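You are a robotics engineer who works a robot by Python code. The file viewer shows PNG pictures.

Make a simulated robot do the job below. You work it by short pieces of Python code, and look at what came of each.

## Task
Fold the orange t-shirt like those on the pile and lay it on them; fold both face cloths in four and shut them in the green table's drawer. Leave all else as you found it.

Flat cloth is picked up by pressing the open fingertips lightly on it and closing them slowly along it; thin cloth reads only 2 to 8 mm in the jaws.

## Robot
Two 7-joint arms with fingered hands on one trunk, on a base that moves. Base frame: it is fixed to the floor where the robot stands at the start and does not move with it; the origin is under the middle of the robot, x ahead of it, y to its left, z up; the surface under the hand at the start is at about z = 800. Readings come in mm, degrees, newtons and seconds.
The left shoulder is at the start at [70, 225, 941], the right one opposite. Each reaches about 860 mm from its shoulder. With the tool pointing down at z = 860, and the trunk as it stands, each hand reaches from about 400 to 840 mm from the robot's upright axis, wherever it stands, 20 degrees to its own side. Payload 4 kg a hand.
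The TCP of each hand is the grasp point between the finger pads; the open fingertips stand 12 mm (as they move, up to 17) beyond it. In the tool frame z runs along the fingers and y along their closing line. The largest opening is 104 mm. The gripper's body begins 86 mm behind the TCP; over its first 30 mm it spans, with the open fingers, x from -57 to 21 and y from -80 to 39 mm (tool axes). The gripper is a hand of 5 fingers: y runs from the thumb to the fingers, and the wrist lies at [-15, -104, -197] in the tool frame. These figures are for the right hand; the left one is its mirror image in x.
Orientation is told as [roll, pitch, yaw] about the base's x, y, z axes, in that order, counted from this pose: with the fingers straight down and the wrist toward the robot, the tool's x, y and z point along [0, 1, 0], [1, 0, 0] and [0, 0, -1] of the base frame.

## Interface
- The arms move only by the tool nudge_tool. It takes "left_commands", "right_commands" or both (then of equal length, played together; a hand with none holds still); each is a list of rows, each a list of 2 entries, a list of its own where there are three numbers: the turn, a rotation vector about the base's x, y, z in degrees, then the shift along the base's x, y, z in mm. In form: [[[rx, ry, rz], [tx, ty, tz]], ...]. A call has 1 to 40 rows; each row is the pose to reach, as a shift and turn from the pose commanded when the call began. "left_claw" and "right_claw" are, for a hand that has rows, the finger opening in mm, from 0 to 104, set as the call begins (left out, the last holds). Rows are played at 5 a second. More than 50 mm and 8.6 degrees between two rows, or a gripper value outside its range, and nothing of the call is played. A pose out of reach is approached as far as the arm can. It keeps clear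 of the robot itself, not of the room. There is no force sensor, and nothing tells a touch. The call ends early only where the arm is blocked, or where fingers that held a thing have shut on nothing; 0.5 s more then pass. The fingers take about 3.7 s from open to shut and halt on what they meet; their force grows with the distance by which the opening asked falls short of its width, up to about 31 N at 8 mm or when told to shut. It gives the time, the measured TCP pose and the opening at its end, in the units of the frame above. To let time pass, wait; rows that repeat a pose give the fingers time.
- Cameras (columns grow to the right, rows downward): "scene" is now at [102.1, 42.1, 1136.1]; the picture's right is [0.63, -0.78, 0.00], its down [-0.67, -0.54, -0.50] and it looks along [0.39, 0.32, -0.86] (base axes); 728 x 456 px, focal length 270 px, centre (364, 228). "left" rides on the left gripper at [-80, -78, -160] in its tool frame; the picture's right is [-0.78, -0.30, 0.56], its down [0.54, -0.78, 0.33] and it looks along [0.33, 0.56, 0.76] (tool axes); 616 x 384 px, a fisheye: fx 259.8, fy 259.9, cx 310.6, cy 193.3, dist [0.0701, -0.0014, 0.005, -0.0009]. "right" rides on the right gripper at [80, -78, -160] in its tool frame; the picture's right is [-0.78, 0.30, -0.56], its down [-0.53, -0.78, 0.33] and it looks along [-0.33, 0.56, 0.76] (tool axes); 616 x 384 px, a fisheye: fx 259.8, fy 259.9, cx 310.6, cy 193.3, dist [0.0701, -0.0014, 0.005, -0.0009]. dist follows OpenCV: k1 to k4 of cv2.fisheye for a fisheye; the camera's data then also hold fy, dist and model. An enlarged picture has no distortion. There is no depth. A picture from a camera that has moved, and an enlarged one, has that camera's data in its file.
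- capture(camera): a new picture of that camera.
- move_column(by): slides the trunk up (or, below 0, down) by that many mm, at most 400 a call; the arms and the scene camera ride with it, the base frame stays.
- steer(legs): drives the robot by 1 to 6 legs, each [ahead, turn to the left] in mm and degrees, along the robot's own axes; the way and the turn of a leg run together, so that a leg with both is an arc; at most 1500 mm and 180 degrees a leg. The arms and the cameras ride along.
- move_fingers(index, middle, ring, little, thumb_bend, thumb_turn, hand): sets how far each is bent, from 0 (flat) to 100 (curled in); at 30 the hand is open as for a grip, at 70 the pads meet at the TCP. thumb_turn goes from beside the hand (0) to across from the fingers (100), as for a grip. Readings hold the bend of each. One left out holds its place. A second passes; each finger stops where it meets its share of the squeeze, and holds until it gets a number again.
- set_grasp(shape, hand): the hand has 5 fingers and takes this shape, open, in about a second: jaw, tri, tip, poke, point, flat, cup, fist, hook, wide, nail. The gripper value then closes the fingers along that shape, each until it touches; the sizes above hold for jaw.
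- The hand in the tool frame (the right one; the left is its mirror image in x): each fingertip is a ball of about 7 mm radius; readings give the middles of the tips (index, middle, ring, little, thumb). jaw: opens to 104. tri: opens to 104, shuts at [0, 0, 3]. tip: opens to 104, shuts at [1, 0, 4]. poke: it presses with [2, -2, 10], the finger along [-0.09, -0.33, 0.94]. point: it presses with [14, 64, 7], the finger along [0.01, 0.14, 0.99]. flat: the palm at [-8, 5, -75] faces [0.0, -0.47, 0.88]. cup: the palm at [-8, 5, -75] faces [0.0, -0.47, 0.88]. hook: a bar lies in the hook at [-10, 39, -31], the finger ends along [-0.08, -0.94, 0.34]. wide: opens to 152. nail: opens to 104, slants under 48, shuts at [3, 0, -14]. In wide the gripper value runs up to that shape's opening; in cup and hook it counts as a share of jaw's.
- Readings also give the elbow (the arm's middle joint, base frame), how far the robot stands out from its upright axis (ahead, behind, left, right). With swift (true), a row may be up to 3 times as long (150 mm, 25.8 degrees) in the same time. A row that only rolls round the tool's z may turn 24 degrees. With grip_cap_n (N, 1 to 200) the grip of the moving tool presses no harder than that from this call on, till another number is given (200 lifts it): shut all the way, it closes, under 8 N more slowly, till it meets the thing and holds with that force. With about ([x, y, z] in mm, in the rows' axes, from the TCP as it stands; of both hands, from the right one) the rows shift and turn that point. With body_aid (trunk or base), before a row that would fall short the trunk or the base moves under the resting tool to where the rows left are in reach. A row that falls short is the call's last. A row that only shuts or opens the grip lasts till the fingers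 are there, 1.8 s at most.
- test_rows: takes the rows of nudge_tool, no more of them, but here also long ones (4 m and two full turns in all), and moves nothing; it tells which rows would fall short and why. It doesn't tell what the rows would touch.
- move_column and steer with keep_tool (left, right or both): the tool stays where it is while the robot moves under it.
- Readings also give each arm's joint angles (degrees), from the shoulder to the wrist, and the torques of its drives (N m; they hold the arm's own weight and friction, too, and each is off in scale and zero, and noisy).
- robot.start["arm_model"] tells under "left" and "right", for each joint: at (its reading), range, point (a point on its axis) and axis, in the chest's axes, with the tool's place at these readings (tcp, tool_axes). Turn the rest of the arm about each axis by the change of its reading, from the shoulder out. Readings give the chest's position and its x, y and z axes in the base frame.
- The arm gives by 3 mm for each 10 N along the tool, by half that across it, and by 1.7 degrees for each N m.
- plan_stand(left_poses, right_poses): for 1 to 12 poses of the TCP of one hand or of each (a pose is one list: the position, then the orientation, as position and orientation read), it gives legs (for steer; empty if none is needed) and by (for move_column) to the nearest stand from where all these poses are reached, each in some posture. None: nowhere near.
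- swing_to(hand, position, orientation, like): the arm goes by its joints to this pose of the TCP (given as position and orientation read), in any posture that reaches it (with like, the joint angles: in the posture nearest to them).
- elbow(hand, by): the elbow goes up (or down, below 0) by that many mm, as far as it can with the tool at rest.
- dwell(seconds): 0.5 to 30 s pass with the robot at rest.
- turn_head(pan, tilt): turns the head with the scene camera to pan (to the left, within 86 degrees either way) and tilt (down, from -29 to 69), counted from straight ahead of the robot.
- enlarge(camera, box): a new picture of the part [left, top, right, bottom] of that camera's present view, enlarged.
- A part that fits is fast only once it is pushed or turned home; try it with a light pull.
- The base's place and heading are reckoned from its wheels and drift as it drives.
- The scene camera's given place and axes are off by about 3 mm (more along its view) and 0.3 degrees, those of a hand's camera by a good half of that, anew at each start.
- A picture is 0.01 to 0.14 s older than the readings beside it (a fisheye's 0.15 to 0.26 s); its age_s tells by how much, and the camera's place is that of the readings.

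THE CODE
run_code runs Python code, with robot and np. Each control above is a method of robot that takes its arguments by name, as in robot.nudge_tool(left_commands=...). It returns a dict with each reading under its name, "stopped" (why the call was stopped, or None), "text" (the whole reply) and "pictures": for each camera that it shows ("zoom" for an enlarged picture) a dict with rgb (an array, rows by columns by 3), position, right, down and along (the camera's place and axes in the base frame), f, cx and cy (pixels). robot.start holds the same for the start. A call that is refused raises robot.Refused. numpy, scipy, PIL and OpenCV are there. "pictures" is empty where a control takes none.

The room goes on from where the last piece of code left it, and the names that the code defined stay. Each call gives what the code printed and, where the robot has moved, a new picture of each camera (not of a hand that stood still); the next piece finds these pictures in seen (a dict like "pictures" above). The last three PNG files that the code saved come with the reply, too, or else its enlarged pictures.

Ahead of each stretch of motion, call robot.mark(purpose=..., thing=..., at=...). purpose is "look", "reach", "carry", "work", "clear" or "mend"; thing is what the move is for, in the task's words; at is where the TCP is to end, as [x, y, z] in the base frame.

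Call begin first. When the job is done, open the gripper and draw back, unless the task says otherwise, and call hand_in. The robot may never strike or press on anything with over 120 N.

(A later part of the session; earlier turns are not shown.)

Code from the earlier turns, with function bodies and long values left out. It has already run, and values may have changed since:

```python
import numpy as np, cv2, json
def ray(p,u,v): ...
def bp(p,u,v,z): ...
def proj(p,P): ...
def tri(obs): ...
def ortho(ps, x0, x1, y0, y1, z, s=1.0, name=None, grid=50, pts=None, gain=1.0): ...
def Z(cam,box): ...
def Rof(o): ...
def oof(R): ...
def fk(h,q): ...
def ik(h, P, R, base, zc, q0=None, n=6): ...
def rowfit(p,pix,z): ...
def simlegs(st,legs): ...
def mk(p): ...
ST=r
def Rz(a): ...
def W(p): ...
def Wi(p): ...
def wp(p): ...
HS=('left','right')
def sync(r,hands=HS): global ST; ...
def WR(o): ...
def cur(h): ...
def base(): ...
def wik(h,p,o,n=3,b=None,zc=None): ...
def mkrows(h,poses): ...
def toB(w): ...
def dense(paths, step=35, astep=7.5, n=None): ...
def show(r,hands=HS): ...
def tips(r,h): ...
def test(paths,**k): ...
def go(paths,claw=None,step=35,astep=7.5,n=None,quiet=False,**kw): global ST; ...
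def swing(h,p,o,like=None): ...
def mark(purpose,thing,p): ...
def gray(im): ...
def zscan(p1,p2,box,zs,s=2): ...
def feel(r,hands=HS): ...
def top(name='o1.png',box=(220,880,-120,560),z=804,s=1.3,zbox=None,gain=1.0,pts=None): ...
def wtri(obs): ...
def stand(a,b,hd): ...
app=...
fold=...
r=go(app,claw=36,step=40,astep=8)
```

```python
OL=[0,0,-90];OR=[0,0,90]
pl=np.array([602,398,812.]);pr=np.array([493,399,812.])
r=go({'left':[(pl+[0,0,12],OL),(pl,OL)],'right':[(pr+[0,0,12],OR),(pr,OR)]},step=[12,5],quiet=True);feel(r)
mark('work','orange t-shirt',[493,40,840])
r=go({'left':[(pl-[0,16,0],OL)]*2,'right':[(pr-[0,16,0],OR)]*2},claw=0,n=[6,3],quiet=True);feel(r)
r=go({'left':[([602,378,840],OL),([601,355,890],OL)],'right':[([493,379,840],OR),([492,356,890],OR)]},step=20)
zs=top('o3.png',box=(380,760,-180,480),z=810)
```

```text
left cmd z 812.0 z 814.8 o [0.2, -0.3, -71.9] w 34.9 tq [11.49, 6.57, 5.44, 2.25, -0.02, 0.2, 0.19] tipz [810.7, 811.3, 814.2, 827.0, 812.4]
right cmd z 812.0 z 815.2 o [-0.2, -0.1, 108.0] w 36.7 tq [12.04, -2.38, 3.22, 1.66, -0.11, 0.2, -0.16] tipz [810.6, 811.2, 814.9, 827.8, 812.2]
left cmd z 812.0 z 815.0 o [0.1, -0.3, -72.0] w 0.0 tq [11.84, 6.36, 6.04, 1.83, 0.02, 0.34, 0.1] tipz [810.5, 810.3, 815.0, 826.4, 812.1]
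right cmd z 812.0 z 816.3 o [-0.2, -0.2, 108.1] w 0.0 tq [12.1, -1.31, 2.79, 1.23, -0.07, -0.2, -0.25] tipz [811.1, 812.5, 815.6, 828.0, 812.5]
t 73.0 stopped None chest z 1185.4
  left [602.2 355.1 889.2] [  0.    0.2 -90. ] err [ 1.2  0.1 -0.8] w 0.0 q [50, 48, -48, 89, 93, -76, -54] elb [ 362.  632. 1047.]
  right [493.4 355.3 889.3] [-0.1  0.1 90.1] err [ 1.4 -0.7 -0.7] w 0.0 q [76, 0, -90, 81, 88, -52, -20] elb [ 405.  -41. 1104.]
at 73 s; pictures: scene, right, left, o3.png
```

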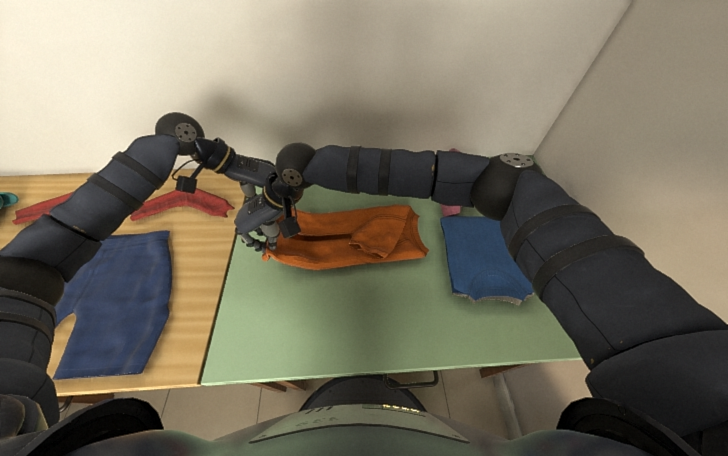

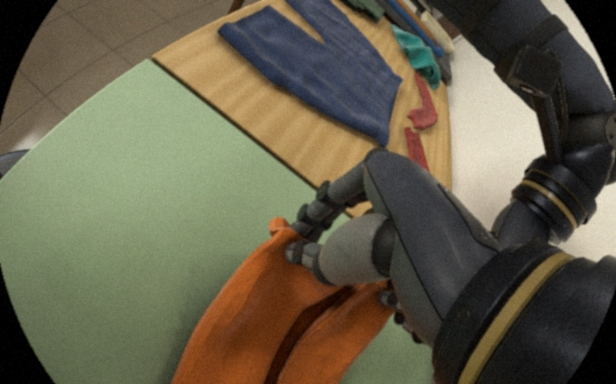

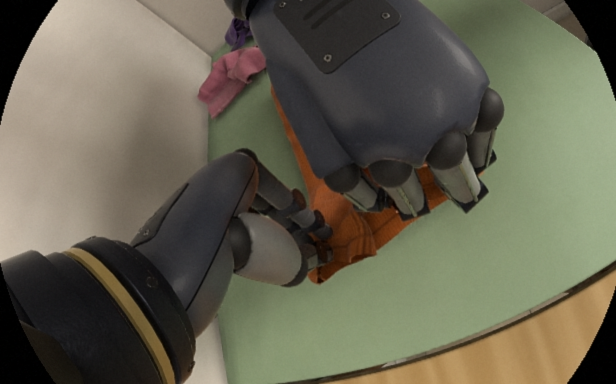

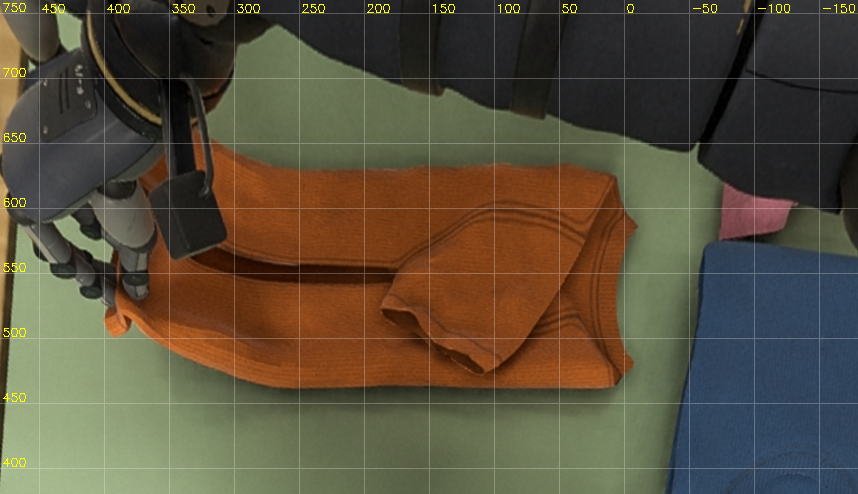

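```python
fold={'left':[([600,300,940],OL),([599,220,962],OL),([598,140,945],[0,8,-90]),([596,80,895],[0,18,-90]),([595,50,845],[0,26,-90])],
      'right':[([491,300,940],OR),([490,220,962],OR),([489,140,945],[0,-8,90]),([487,80,895],[0,-18,90]),([486,50,845],[0,-26,90])]}
t=test(fold,step=28)
r=go(fold,step=28)
zs=top('o3.png',box=(380,760,-180,480),z=815)
```

```text
15 rows: every row is in reach
left fingertips at the last pose, as now bent (base frame): [[546.0, 228.0, 838.0], [563.0, 233.0, 839.0], [578.0, 240.0, 844.0], [595.0, 238.0, 854.0], [548.0, 242.0, 847.0]]
right fingertips at the last pose, as now bent (base frame): [[439.0, 204.0, 844.0], [451.0, 208.0, 843.0], [474.0, 208.0, 844.0], [490.0, 208.0, 856.0], [449.0, 191.0, 837.0]]
t 76.5 stopped None chest z 1186.2
  left [595.7  49.7 844. ] [  0.1  26.1 -89.9] err [ 0.7 -0.3 -1. ] w 0.0 q [73, -8, -82, 46, 76, -76, -30] elb [ 444.  317. 1096.]
  right [486.7  48.7 844.3] [  0. -26.  90.] err [ 0.7 -1.3 -0.7] w 0.0 q [49, 48, -69, 90, 128, -57, -84] elb [ 234. -276. 1039.]
at 77 s; pictures: scene, right, left, o3.png
```

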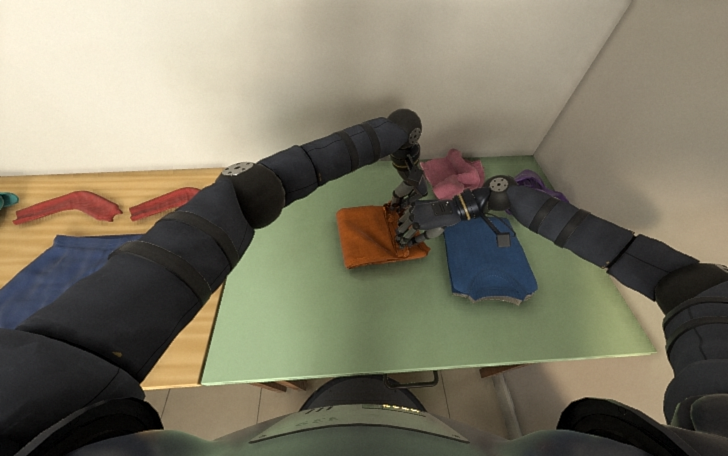

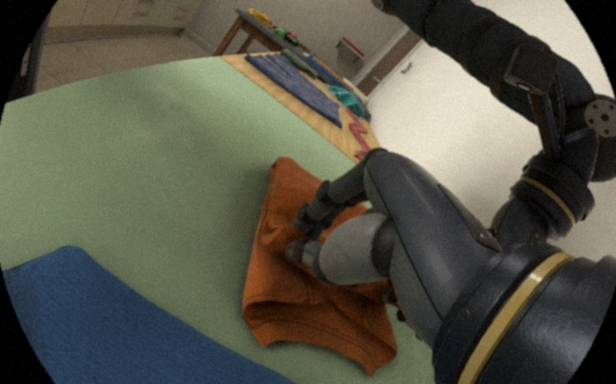

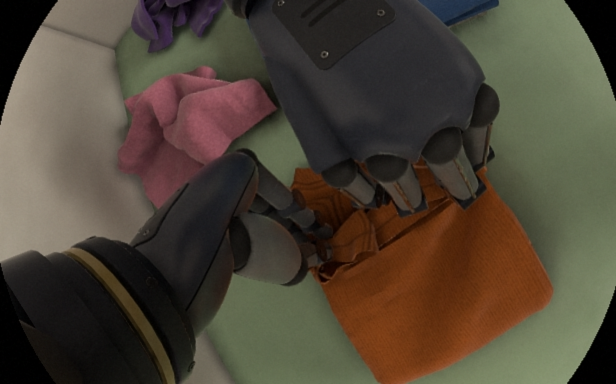

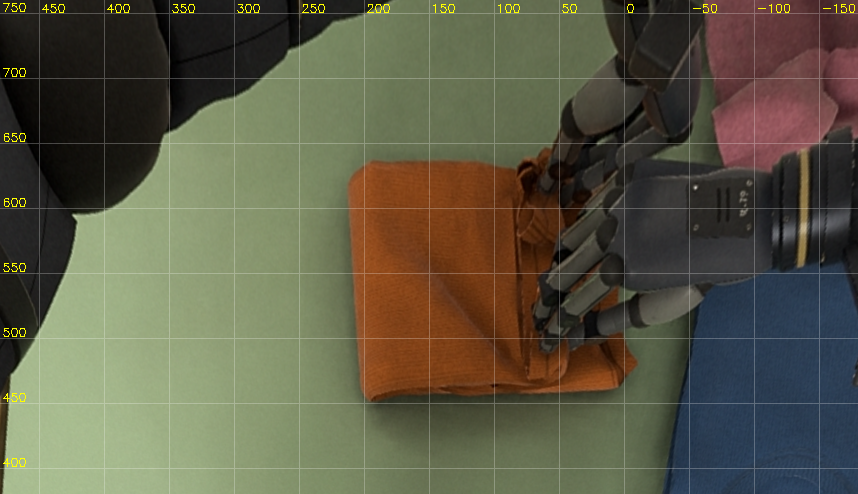

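```python
zl=Z('left',[280,150,560,384]);zs2=Z('scene',[330,190,440,275]);zr=Z('right',[220,140,420,384])
```

```text
at 77 s; pictures: 101_zoom.png, 102_zoom.png, 103_zoom.png
```

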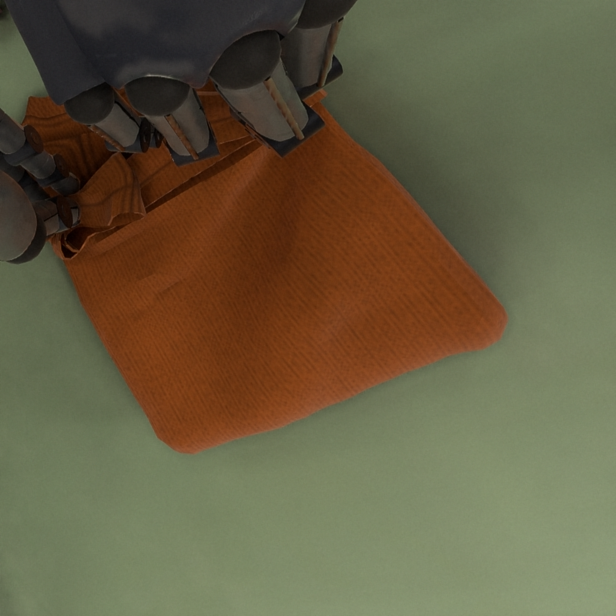

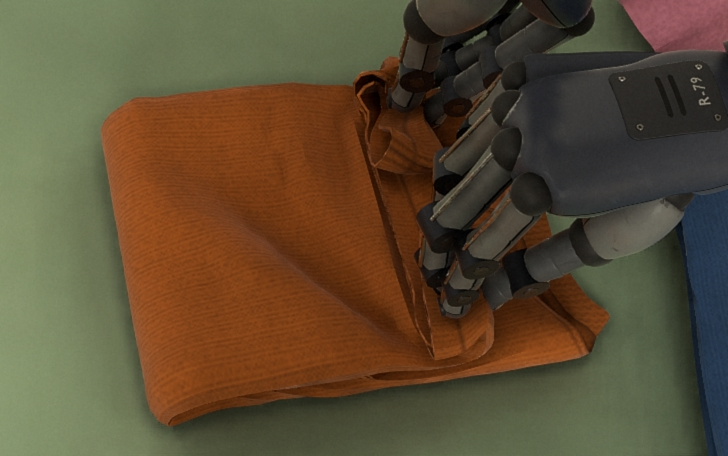

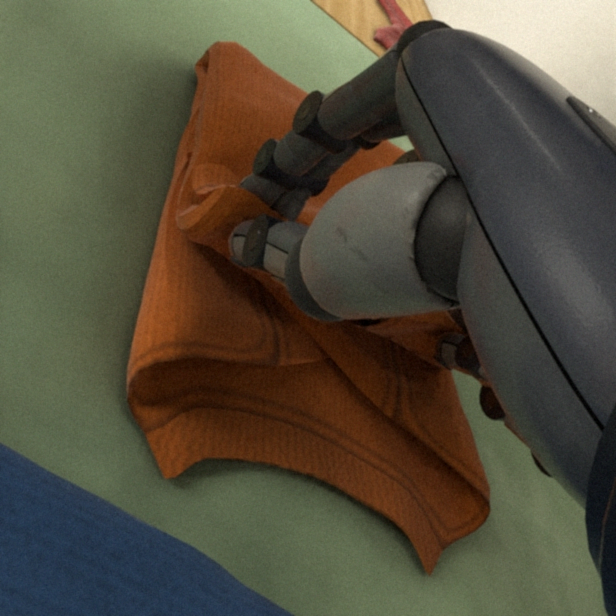

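```python
mark('clear','orange t-shirt',[486,-10,900])
pth={'left':[([595,52,845],[0,20,-90]),([593,62,849],[0,0,-90]),([590,67,846],[0,-17,-90]),([590,66,843],[0,-17,-90]),([590,25,842],[0,-17,-90]),([590,-18,838],[0,-17,-90]),([595,-20,895],[0,-12,-90])],
     'right':[([486,52,845],[0,-20,90]),([485,62,849],[0,0,90]),([482,67,847],[0,17,90]),([482,66,844],[0,17,90]),([482,25,843],[0,17,90]),([482,-18,839],[0,17,90]),([465,-25,895],[0,12,85])]}
t=test(pth)
r=go(pth,claw=44,n=[2,3,3,1,3,3,2],step=30)
zs=top('o3.png',box=(380,760,-180,480),z=815)
```

```text
14 rows: every row is in reach
left fingertips at the last pose, as now bent (base frame): [[569.0, 157.0, 891.0], [587.0, 165.0, 891.0], [600.0, 173.0, 894.0], [614.0, 178.0, 907.0], [571.0, 172.0, 890.0]]
right fingertips at the last pose, as now bent (base frame): [[443.0, 127.0, 887.0], [455.0, 129.0, 887.0], [478.0, 128.0, 893.0], [492.0, 134.0, 906.0], [452.0, 112.0, 893.0]]
t 80.5 stopped None chest z 1185.4
  left [596.3 -19.3 893.9] [ -0.1 -12.  -90. ] err [ 1.3  0.7 -1.1] w 43.6 q [66, 4, -70, 62, 88, -52, -38] elb [ 446.  387. 1056.]
  right [466.5 -25.3 894.9] [ 0.1 12.2 85.1] err [ 1.5 -0.3 -0.1] w 45.0 q [75, 54, -85, 109, 96, -67, -41] elb [ 252. -302. 1134.]
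at 81 s; pictures: scene, right, left, o3.png
```

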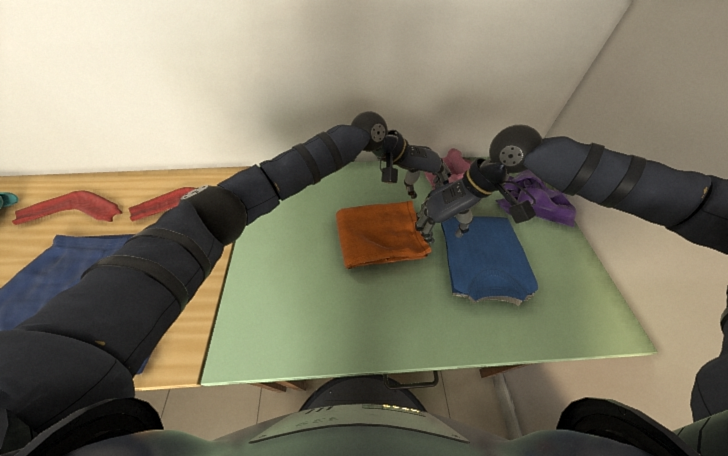

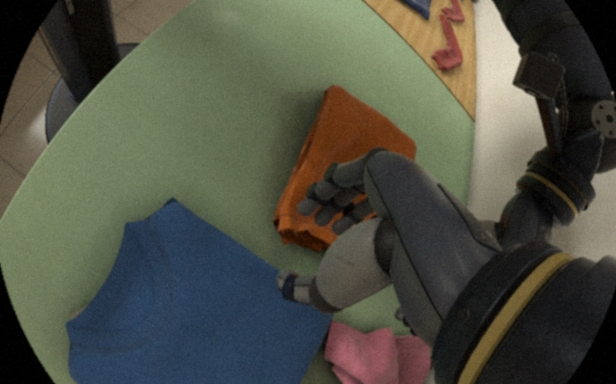

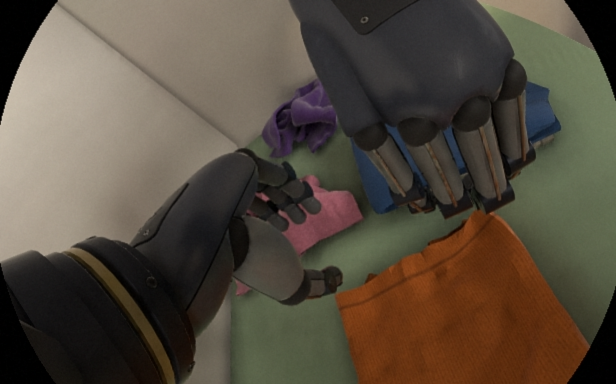

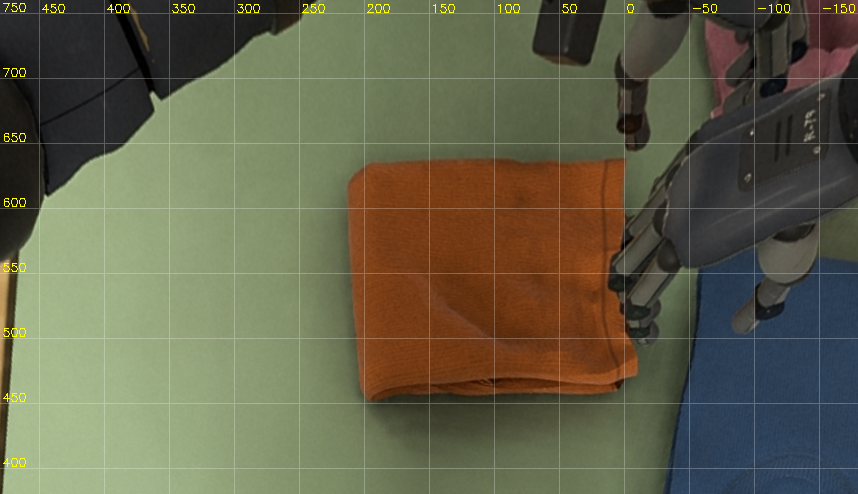

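```python
OG=[0,-35,-90]
pth={'left':[([570,110,905],[0,-22,-90]),([543,200,880],OG),([543,203,850],OG)],
     'right':[([440,-70,950],[0,5,45]),([425,-100,990],[0,0,5]),([425,-104,1000],[0,0,0])]}
t=test(pth,step=45,astep=8.4)
mark('reach','orange t-shirt',[543,195,823])
r=go(pth,claw={'left':30,'right':44},step=[40,35,12],astep=8.4)
ortho(wp(r['pictures']['left']),420,700,-30,270,815,s=2.5,name='o1.png',pts=tips(r,'left'))
print(tips(r,'left'))
zs=top('o3.png',box=(300,700,-300,300),z=825,s=1.6)
```

```text
11 rows: every row is in reach
left fingertips at the last pose, as now bent (base frame): [[457.0, 334.0, 863.0], [473.0, 339.0, 863.0], [488.0, 346.0, 867.0], [501.0, 355.0, 878.0], [448.0, 382.0, 830.0]]
right fingertips at the last pose, as now bent (base frame): [[463.0, 47.0, 995.0], [469.0, 31.0, 995.0], [474.0, 15.0, 998.0], [480.0, 1.0, 1011.0], [409.0, 23.0, 996.0]]
t 84.2 stopped None chest z 1184.7
  left [544.4 202.9 849.7] [  0.  -35.  -89.8] err [ 1.4 -0.1 -0.3] w 29.5 q [34, 40, -50, 91, 118, -48, -75] elb [327. 604. 974.]
  right [ 425.3 -103.2 1000.5] [-0.1 -0.2 -0.1] err [0.3 0.8 0.5] w 45.0 q [78, 81, -74, 140, 62, -72, 56] elb [ 114. -350. 1175.]
Traceback (most recent call last):
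  File "code35", line 8, in <module>
    ortho(wp(r['pictures']['left']),420,700,-30,270,815,s=2.5,name='o1.png',pts=tips(r,'left'))
             ~~~~~~~~~~~~~^^^^^^^^
KeyError: 'left'
at 84 s; pictures: scene, right, left
```

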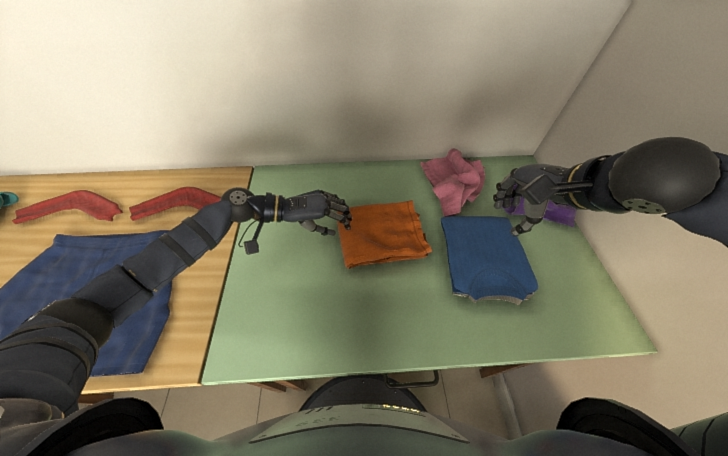

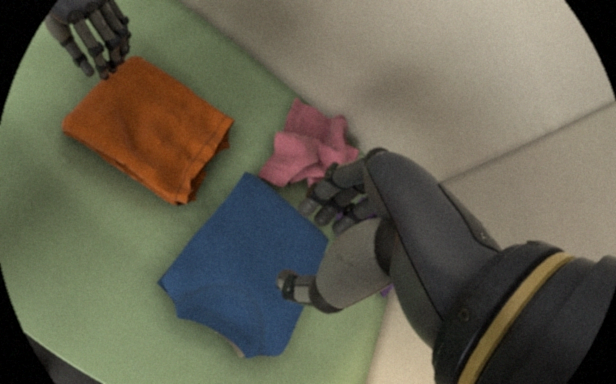

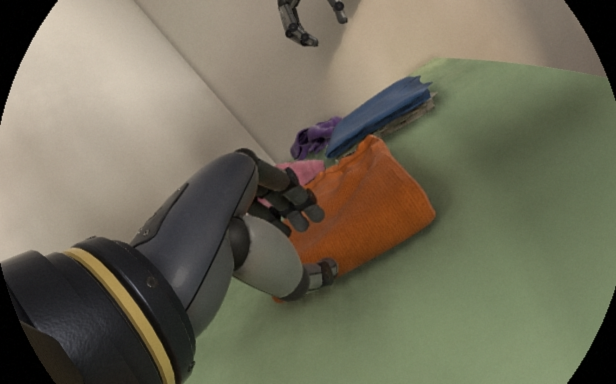

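```python
def cap(c): return robot.capture(camera=c)['pictures'][c]
mark('clear','orange t-shirt',[425,-104,1000])
r=robot.elbow(hand='right',by=-180);sync(r,['right']);show(r,['right'])
ps=cap('scene')
print('table right edge',Wi(bp(ps,np.array([655,535]),np.array([352,156]),801)).round(0))
ortho(wp(cap('left')),420,700,-30,270,812,s=2.5,name='o1.png',pts=tips(r,'left'))
ortho(wp(cap('right')),300,700,-300,300,830,s=1.6,name='o2.png',pts=tips(r,'left'))
print(tips(r,'left'))
zs=top('o3.png',box=(300,700,-300,300),z=830,s=1.6)
```

```text
t 86.0 stopped stopped (right hand): the arm was blocked; the commanded pose is now the measured one chest z 1183.4
  right [426.6 -91.4 999.6] [-0.1  0.  -0. ] err [0. 0. 0.] w 45.0 q [68, 77, -64, 141, 61, -76, 57] elb [ 129. -348. 1159.]
table right edge [[ 197. -394.  801.]
 [ 782. -444.  801.]]
[[539.6 181.5 857.7]
 [556.3 181.7 857.7]
 [572.1 184.2 861.7]
 [588.6 188.9 871.6]
 [545.4 218.5 833.7]]
at 86 s; pictures: scene, right, o1.png, o2.png, o3.png
```

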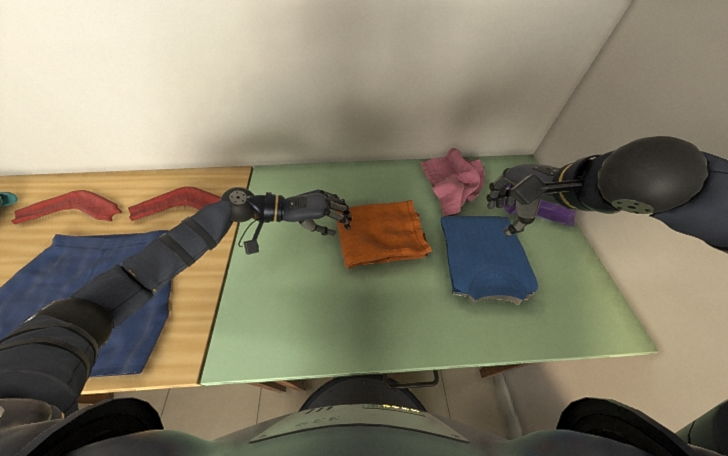

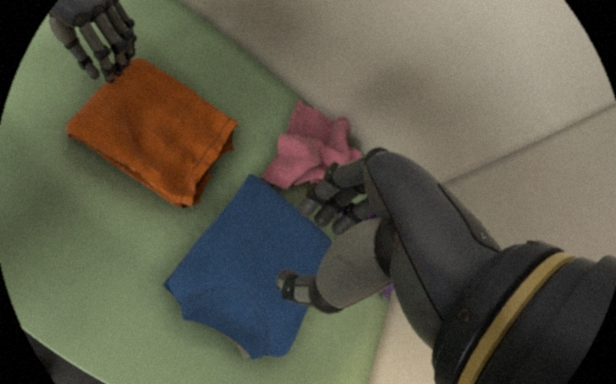

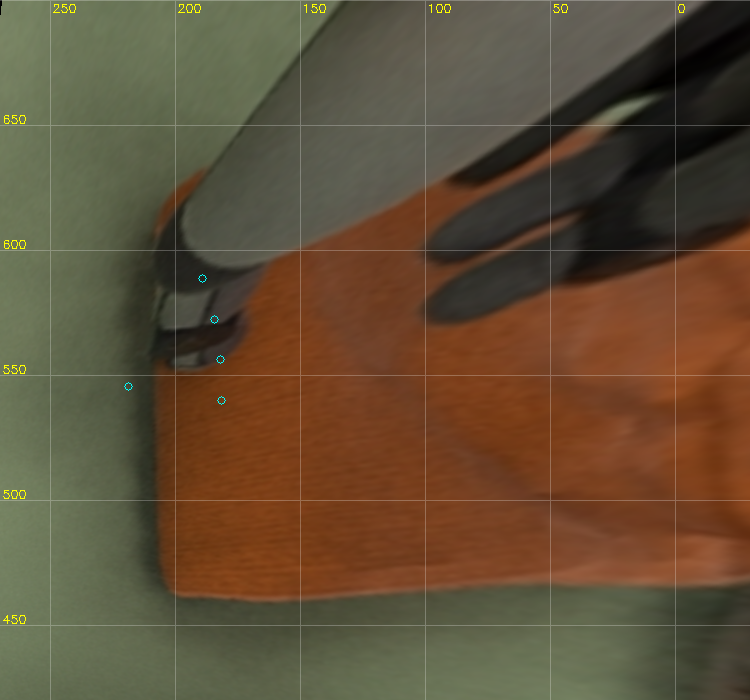

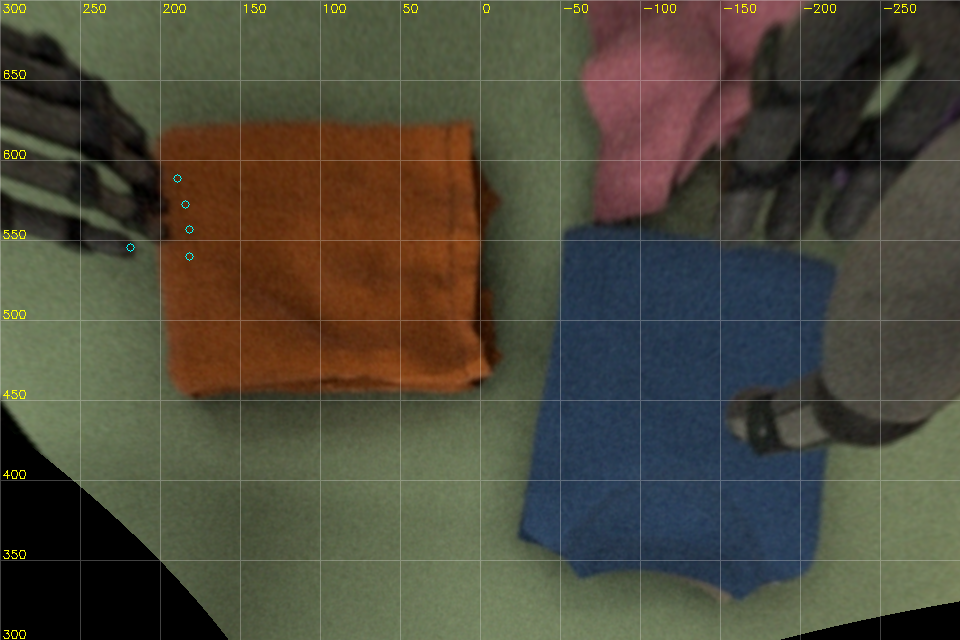

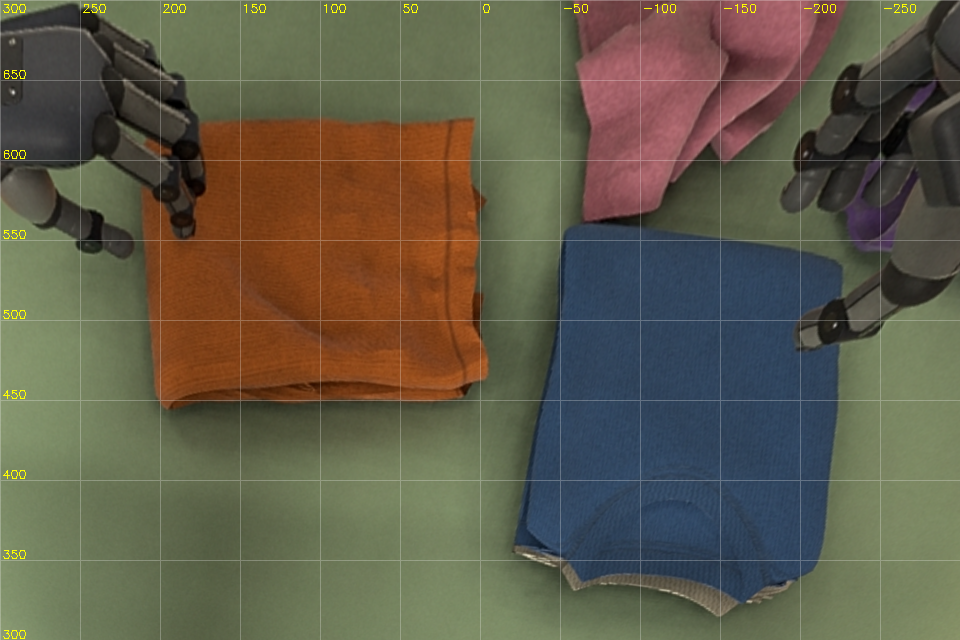

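```python
def wallgap(r):
    e=Wi(r['right_elbow']);return round(float(e[1]-(-377-0.0855*e[0])),0)
def circle(h,p,o,b=None):
    bb,zc=base();bb=b or bb
    S=np.array([bb[0],bb[1],zc])+Rz(bb[2])@[70,225 if h=='left' else -225,0]
    Wr=W(p)+WR(o)@[15 if h=='left' else -15,-104,-197]
    S=Wi(S);Wr=Wi(Wr);d=np.linalg.norm(Wr-S);u=(Wr-S)/d;x=(330**2-311**2+d*d)/(2*d);rad=np.sqrt(max(330**2-x*x,0))
    n=np.array([0.085,1,0]);n/=np.linalg.norm(n);c=S+u*x
    return round(d),round(rad),round(c@n+376-rad*np.sqrt(1-(u@n)**2))
print(circle('right',[425,-104,1000],[0,0,0]),circle('right',[450,10,1000],[0,0,0]),circle('right',[470,0,1000],[0,-10,0]))
mark('mend','right elbow',[450,10,1000])
r=go({'right':[([450,10,1000],[0,0,0])]},step=30);print(wallgap(r))
r=robot.elbow(hand='right',by=-290);sync(r,['right']);show(r,['right']);print(wallgap(r))
```

```text
(256, 293, 38) (262, 292, 96) (249, 295, 86)
t 87.7 stopped None chest z 1183.4
  right [450.1  10.  999.6] [0. 0. 0.] err [ 0.1 -0.  -0.4] w 45.0 q [72, 52, -67, 139, 53, -94, 72] elb [ 260. -295. 1122.]
105.0
t 89.0 stopped None chest z 1184.2
  right [450.2  11.3 999.6] [0.2 0.1 0.1] err [0. 0. 0.] w 45.0 q [42, 33, -34, 139, 39, -115, 51] elb [ 262. -219.  988.]
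181.0
at 89 s; pictures: scene, right
```

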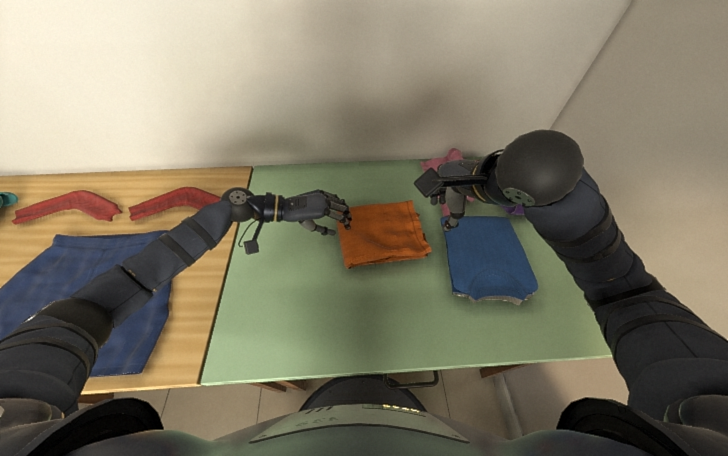

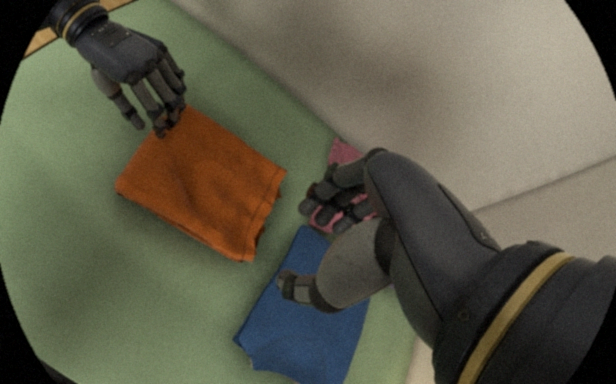

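```python
mark('reach','orange t-shirt',[540,188,814])
r=go({'left':[([541,201,838],OG),([540,200,824],OG)],'right':[([430,-25,930],[0,-15,-5]),([385,-75,890],[0,-20,-8])]},step=28);print(wallgap(r));feel(r,['left'])
r=go({'left':[([540,188,814],OG)]*2},claw=0,n=[5,4]);feel(r,['left'])
a=Z('left',[220,130,460,330]);b=Z('scene',[290,180,440,280])
```

```text
t 90.6 stopped None chest z 1183.4
  left [543.  200.6 841. ] [  0.  -34.9 -89.8] err [ 3.   0.6 17. ] w 29.5 q [33, 40, -49, 91, 118, -48, -76] elb [324. 602. 970.]
  right [444.3  -3.7 974.7] [-0.1 -5.2 -1.6] err [59.3 71.3 84.7] w 45.0 q [37, 42, -37, 144, 32, -105, 54] elb [ 220. -251.  989.]
time: 90.6
left_position: [454.4, 358.6, 841.0]
left_orientation: [0.0, -34.9, -71.8]
left_grip_width: 29.5
left_shape: jaw
left_bend: [59.0, 59.0, 59.0, 59.0, 58.0, 100.0]
left_fingertips: [[-5.5, 21.8, 4.2], [11.2, 21.6, 4.1], [27.0, 21.9, -0.6], [43.5, 23.8, -11.4], [-0.8, -22.9, 3.1]]
left_joint angles: [33.1, 39.8, -49.4, 90.7, 117.5, -47.6, -76.4]
left_joint torques: [12.75, 4.53, 7.18, 4.49, 0.78, 0.39, 0.25]
left_elbow: [122.0, 673.0, 970.0]
right_position: [423.7, 133.8, 974.7]
right_orientation: [-0.1, -5.2, 16.4]
right_grip_width: 45.0
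right_shape: jaw
right_bend: [53.0, 53.0, 53.0,
Traceback (most recent call last):
  File "code38", line 3, in <module>
    r=go({'left':[([541,201,838],OG),([540,200,824],OG)],'right':[([430,-25,930],[0,-15,-5]),([385,-75,890],[0,-20,-8])]},step=28);print(wallgap(r));feel(r,['left'])
  File "code11", line 58, in go
    show(r,list(d));print(r['text'][:600]);sync(r,list(d));raise RuntimeError('move fell short')
                                                           ^^^^^^^^^^^^^^^^^^^^^^^^^^^^^^^^^^^^^
RuntimeError: move fell short
at 91 s; pictures: scene, right, left
```

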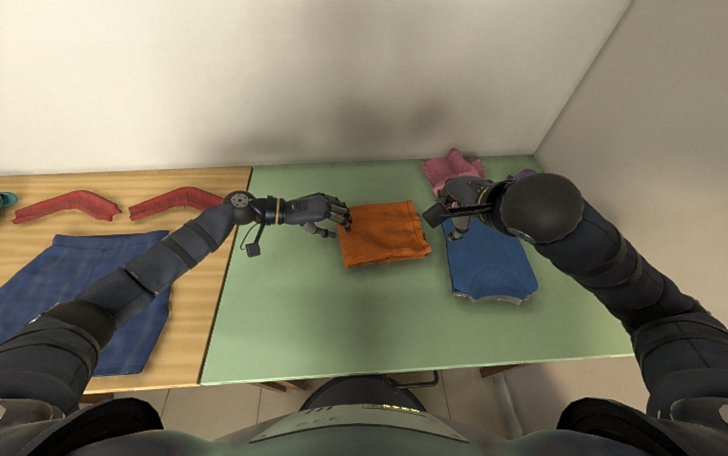

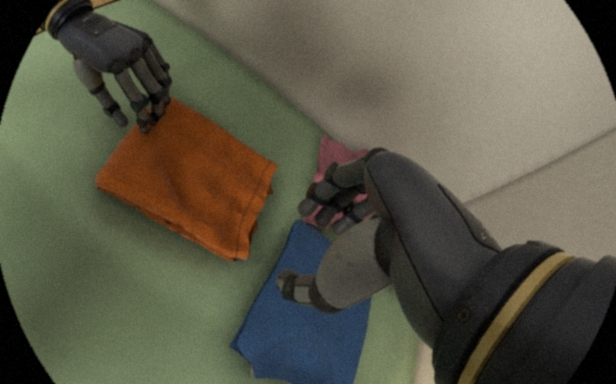

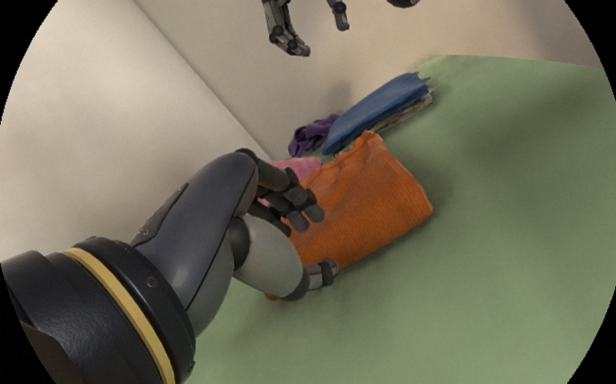

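```python
_go=go
def reachable(paths,**k):
    d=dense(paths,**k);N=len(d[list(d)[0]])
    if N>40:
        idx=np.unique(np.linspace(0,N-1,40).round().astype(int));d={h:[d[h][i] for i in idx] for h in d}
    t=robot.test_rows(**{h+'_commands':mkrows(h,d[h]) for h in d})
    return 'every row is in reach' in t['text'],t['text']
def go(paths,claw=None,step=35,astep=7.5,n=None,quiet=False,force=False,**kw):
    if not force:
        ok,txt=reachable(paths,step=step,astep=astep,n=n)
        if not ok: print(txt[:900]);raise RuntimeError('not in reach; nothing moved')
    r=_go(paths,claw,step,astep,n,quiet,**kw)
    if wallgap(r)<85: print('WALL GAP',wallgap(r))
    return r
r=go({'left':[([541,200,832],OG),([540,200,824],OG)],'right':[([465,-30,925],[0,-12,-5]),([440,-110,885],[0,-20,-8])]},step=28);print(wallgap(r));feel(r,['left'])
r=go({'left':[([540,188,814],OG)]*2},claw=0,n=[5,4]);feel(r,['left'])
a=Z('left',[220,130,460,330]);b=Z('scene',[290,180,440,280])
```

```text
t 92.5 stopped None chest z 1183.2
  left [540.2 200.4 824.4] [ -0.1 -34.9 -89.8] err [0.2 0.4 0.4] w 29.5 q [32, 39, -49, 89, 118, -48, -79] elb [320. 599. 963.]
  right [ 439.7 -110.2  884.9] [ -0.2 -20.1  -7.8] err [-0.3 -0.2 -0.1] w 45.0 q [-1, 70, -31, 141, 0, -62, 73] elb [  60. -326. 1058.]
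WALL GAP 57.0
57.0
left cmd z 824.0 z 824.4 o [-0.1, -34.9, -71.8] w 29.5 tq [13.26, 4.48, 7.13, 4.44, 0.67, 0.35, 0.22] tipz [833.4, 833.4, 837.4, 847.3, 808.8]
t 94.6 stopped None chest z 1183.1
  left [539.4 188.2 816.5] [  0.1 -35.  -90. ] err [-0.6  0.2  2.5] w 0.0 q [31, 37, -50, 88, 117, -47, -79] elb [322. 588. 957.]
WALL GAP 57.0
left cmd z 814.0 z 816.5 o [0.1, -35.0, -72.0] w 0.0 tq [10.77, 4.25, 5.41, 3.53, 0.28, 0.18, 0.17] tipz [816.2, 815.9, 817.1, 827.4, 809.3]
at 95 s; pictures: scene, right, left, 128_zoom.png, 129_zoom.png
```

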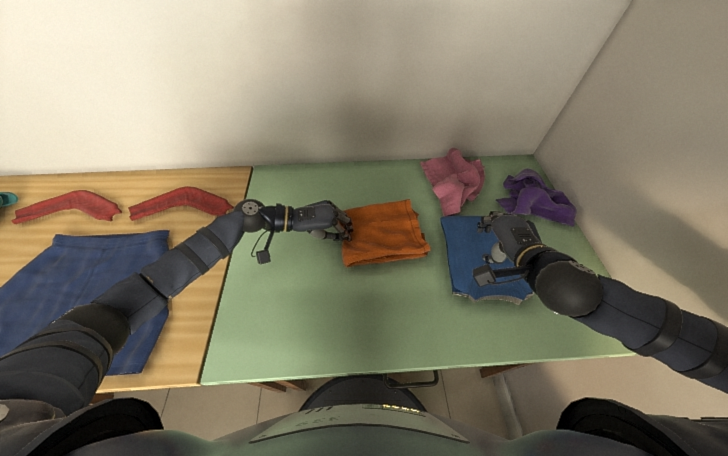

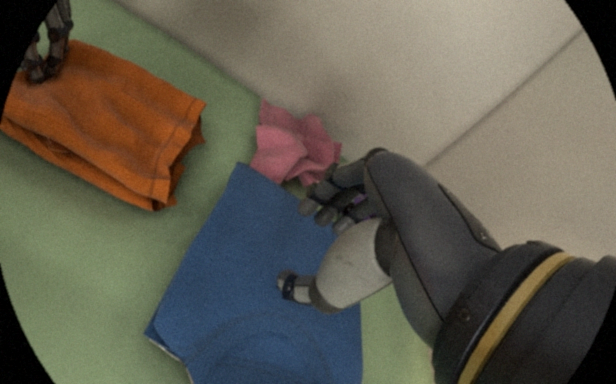

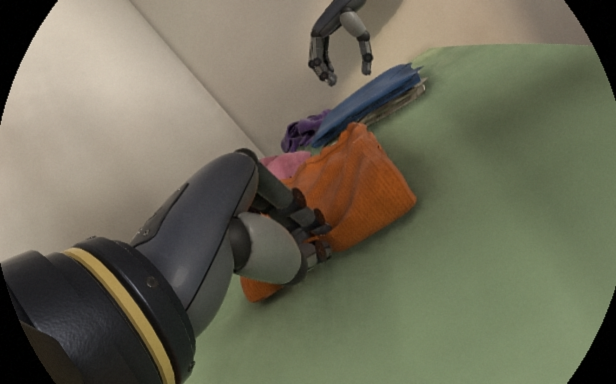

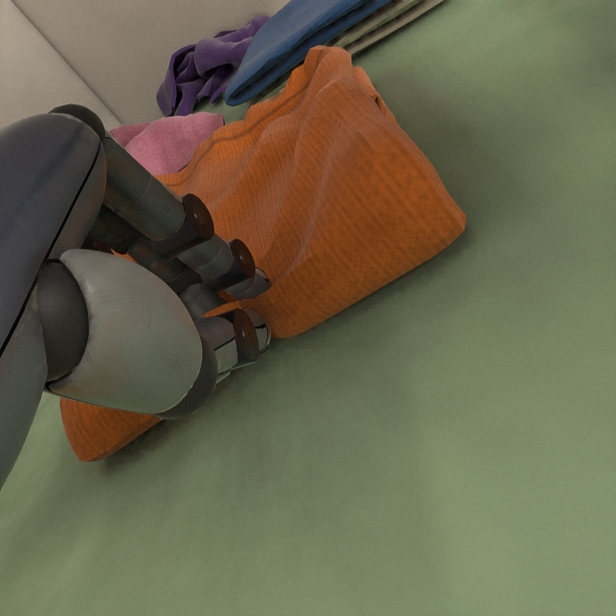

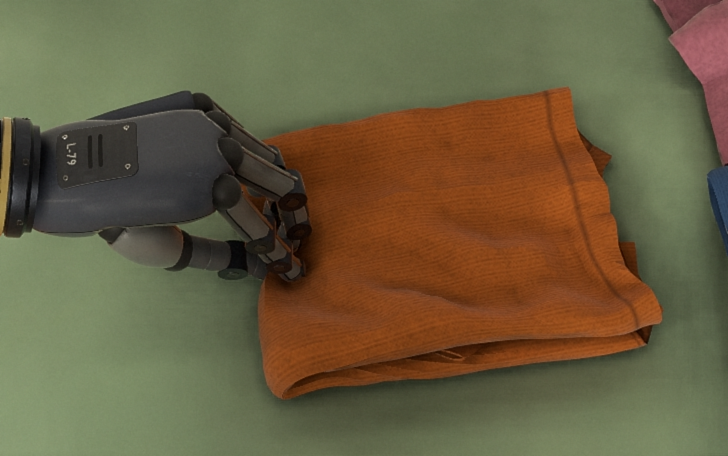

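```python
print(ST['left_fingertips'],ST['left_bend'])
mark('carry','orange t-shirt',[540,170,900])
r=robot.elbow(hand='right',by=-160);sync(r,['right']);show(r,['right']);print(wallgap(r))
r=go({'left':[([540,187,840],[0,-33,-90]),([540,172,895],[0,-24,-90])]},step=16)
a=Z('left',[220,130,460,384]);b=Z('scene',[290,160,440,280]);c=Z('right',[0,20,220,220])
```

```text
[[-6.9, 6.0, 4.6], [12.2, 6.2, 5.1], [27.9, 1.9, 0.6], [43.1, 1.3, -12.3], [1.0, -8.5, 2.8]] [66.0, 70.0, 71.0, 72.0, 69.0, 100.0]
t 96.3 stopped None chest z 1183.7
  right [ 439.  -109.2  885.1] [ -0.1 -19.9  -7.8] err [0. 0. 0.] w 45.0 q [-16, 28, 2, 141, 10, -66, 23] elb [   2. -169.  900.]
208.0
t 98.0 stopped None chest z 1183.5
  left [539.6 172.4 894.5] [ -0.2 -23.9 -89.7] err [-0.4  0.4 -0.5] w 0.0 q [48, 40, -59, 100, 101, -47, -48] elb [ 371.  598. 1015.]
at 98 s; pictures: scene, left, 134_zoom.png, 135_zoom.png, 136_zoom.png
```

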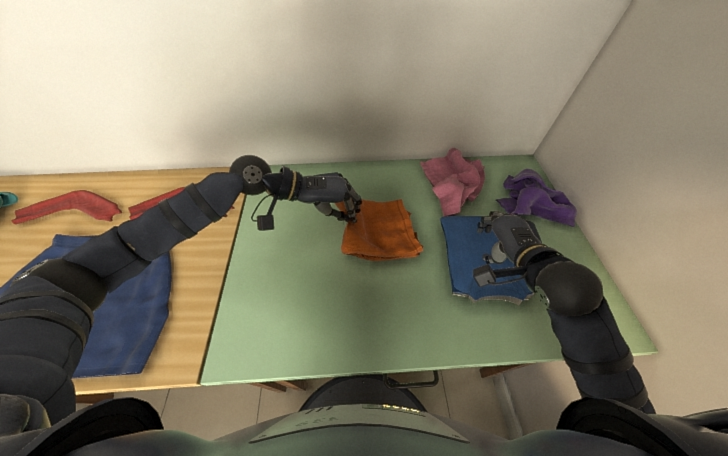

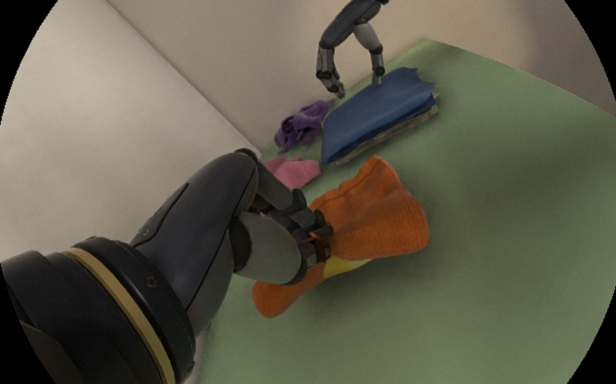

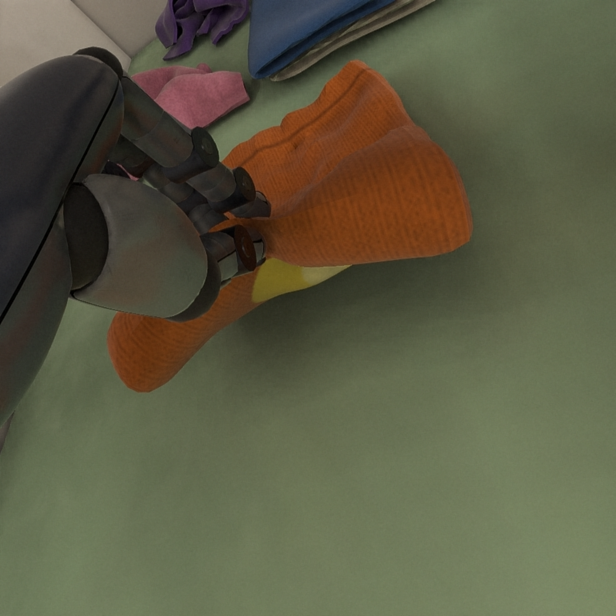

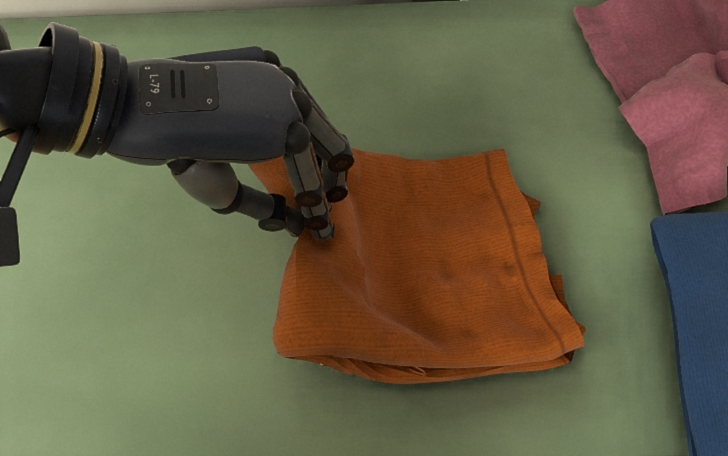

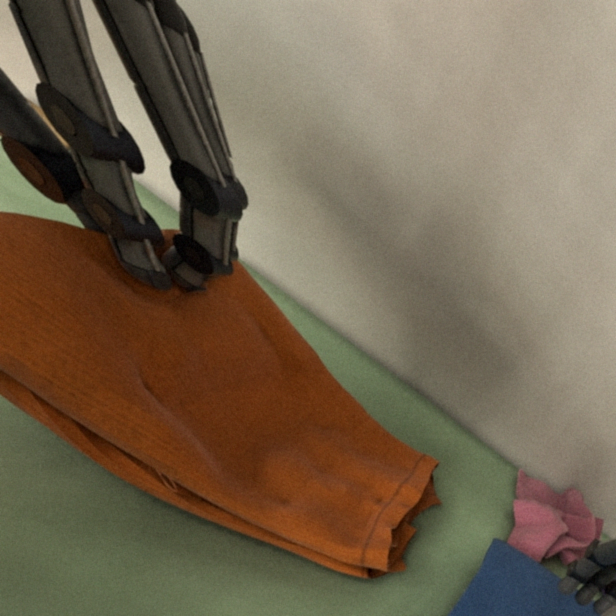

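```python
mark('carry','orange t-shirt',[505,100,1075])
pth={'left':[([540,150,960],[0,-12,-90]),([540,125,1030],[0,-3,-90]),([530,112,1070],[0,0,-75]),([505,100,1075],[0,8,15])]}
r=go(pth,step=25,astep=6)
a=Z('scene',[300,130,500,300]);c=Z('right',[0,0,260,260])
```

```text
t 104.1 stopped None chest z 1184.2
  left [ 504.8  100.6 1074.9] [-0.1  7.8 15.3] err [-0.2  0.6 -0.1] w 0.0 q [108, 7, -90, 99, 81, -101, 112] elb [ 459.  404. 1283.]
at 104 s; pictures: scene, left, 140_zoom.png, 141_zoom.png
```

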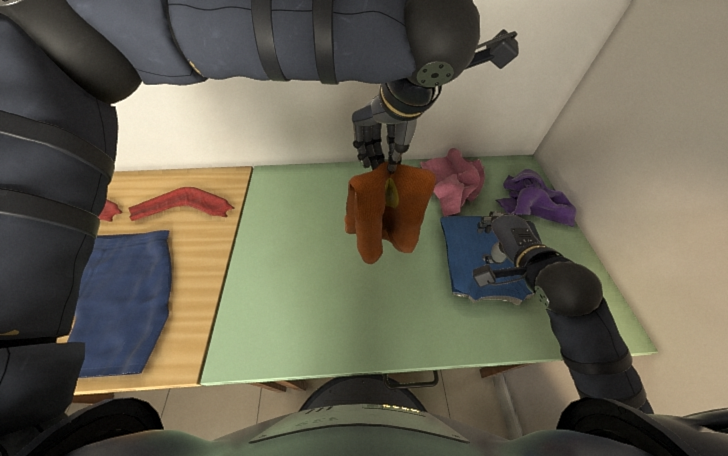

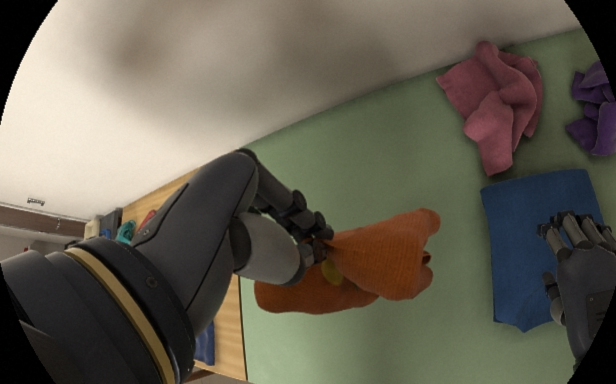

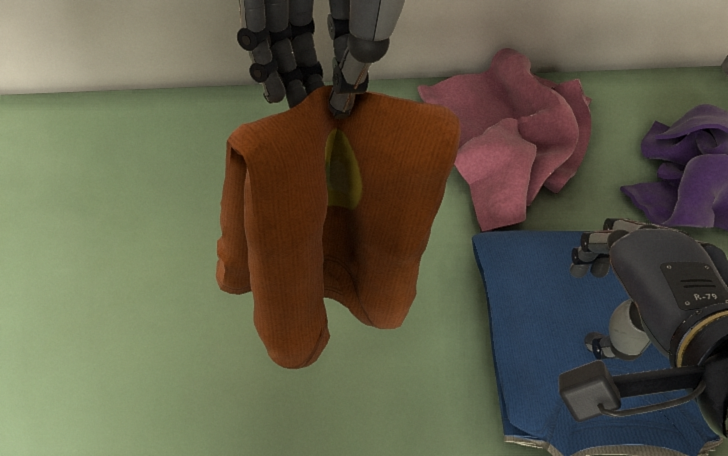

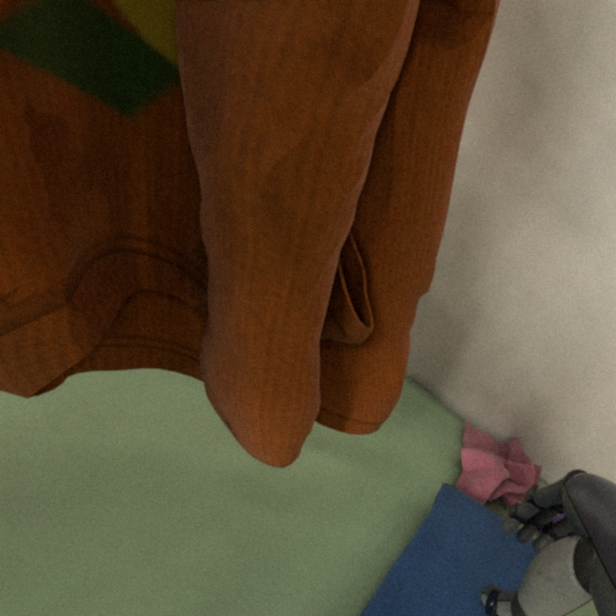

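```python
mark('carry','orange t-shirt',[400,-100,1075])
r=robot.steer(legs=[[0,-27]]);sync(r);show(r);print(wallgap(r),r['robot x, y, heading'])
zs=Z('scene',[280,130,500,330]);zl=Z('left',[220,150,500,384]);zr=Z('right',[0,0,260,260])
```

```text
t 106.4 stopped None chest z 1184.2
  left [ 404.3  -96.6 1075.1] [ -0.1   7.8 -11.9] err [0. 0. 0.] w 0.0 q [108, 7, -90, 99, 80, -101, 112] elb [ 502.  194. 1283.]
  right [ 249.5 -253.8  884.6] [  0.  -20.1 -35.4] err [0. 0. 0.] w 45.0 q [-17, 28, 2, 141, 10, -66, 22] elb [-167. -102.  898.]
260.0 [-22.9, 213.0, -16.9]
at 107 s; pictures: scene, right, left, 144_zoom.png, 145_zoom.png, 146_zoom.png
```

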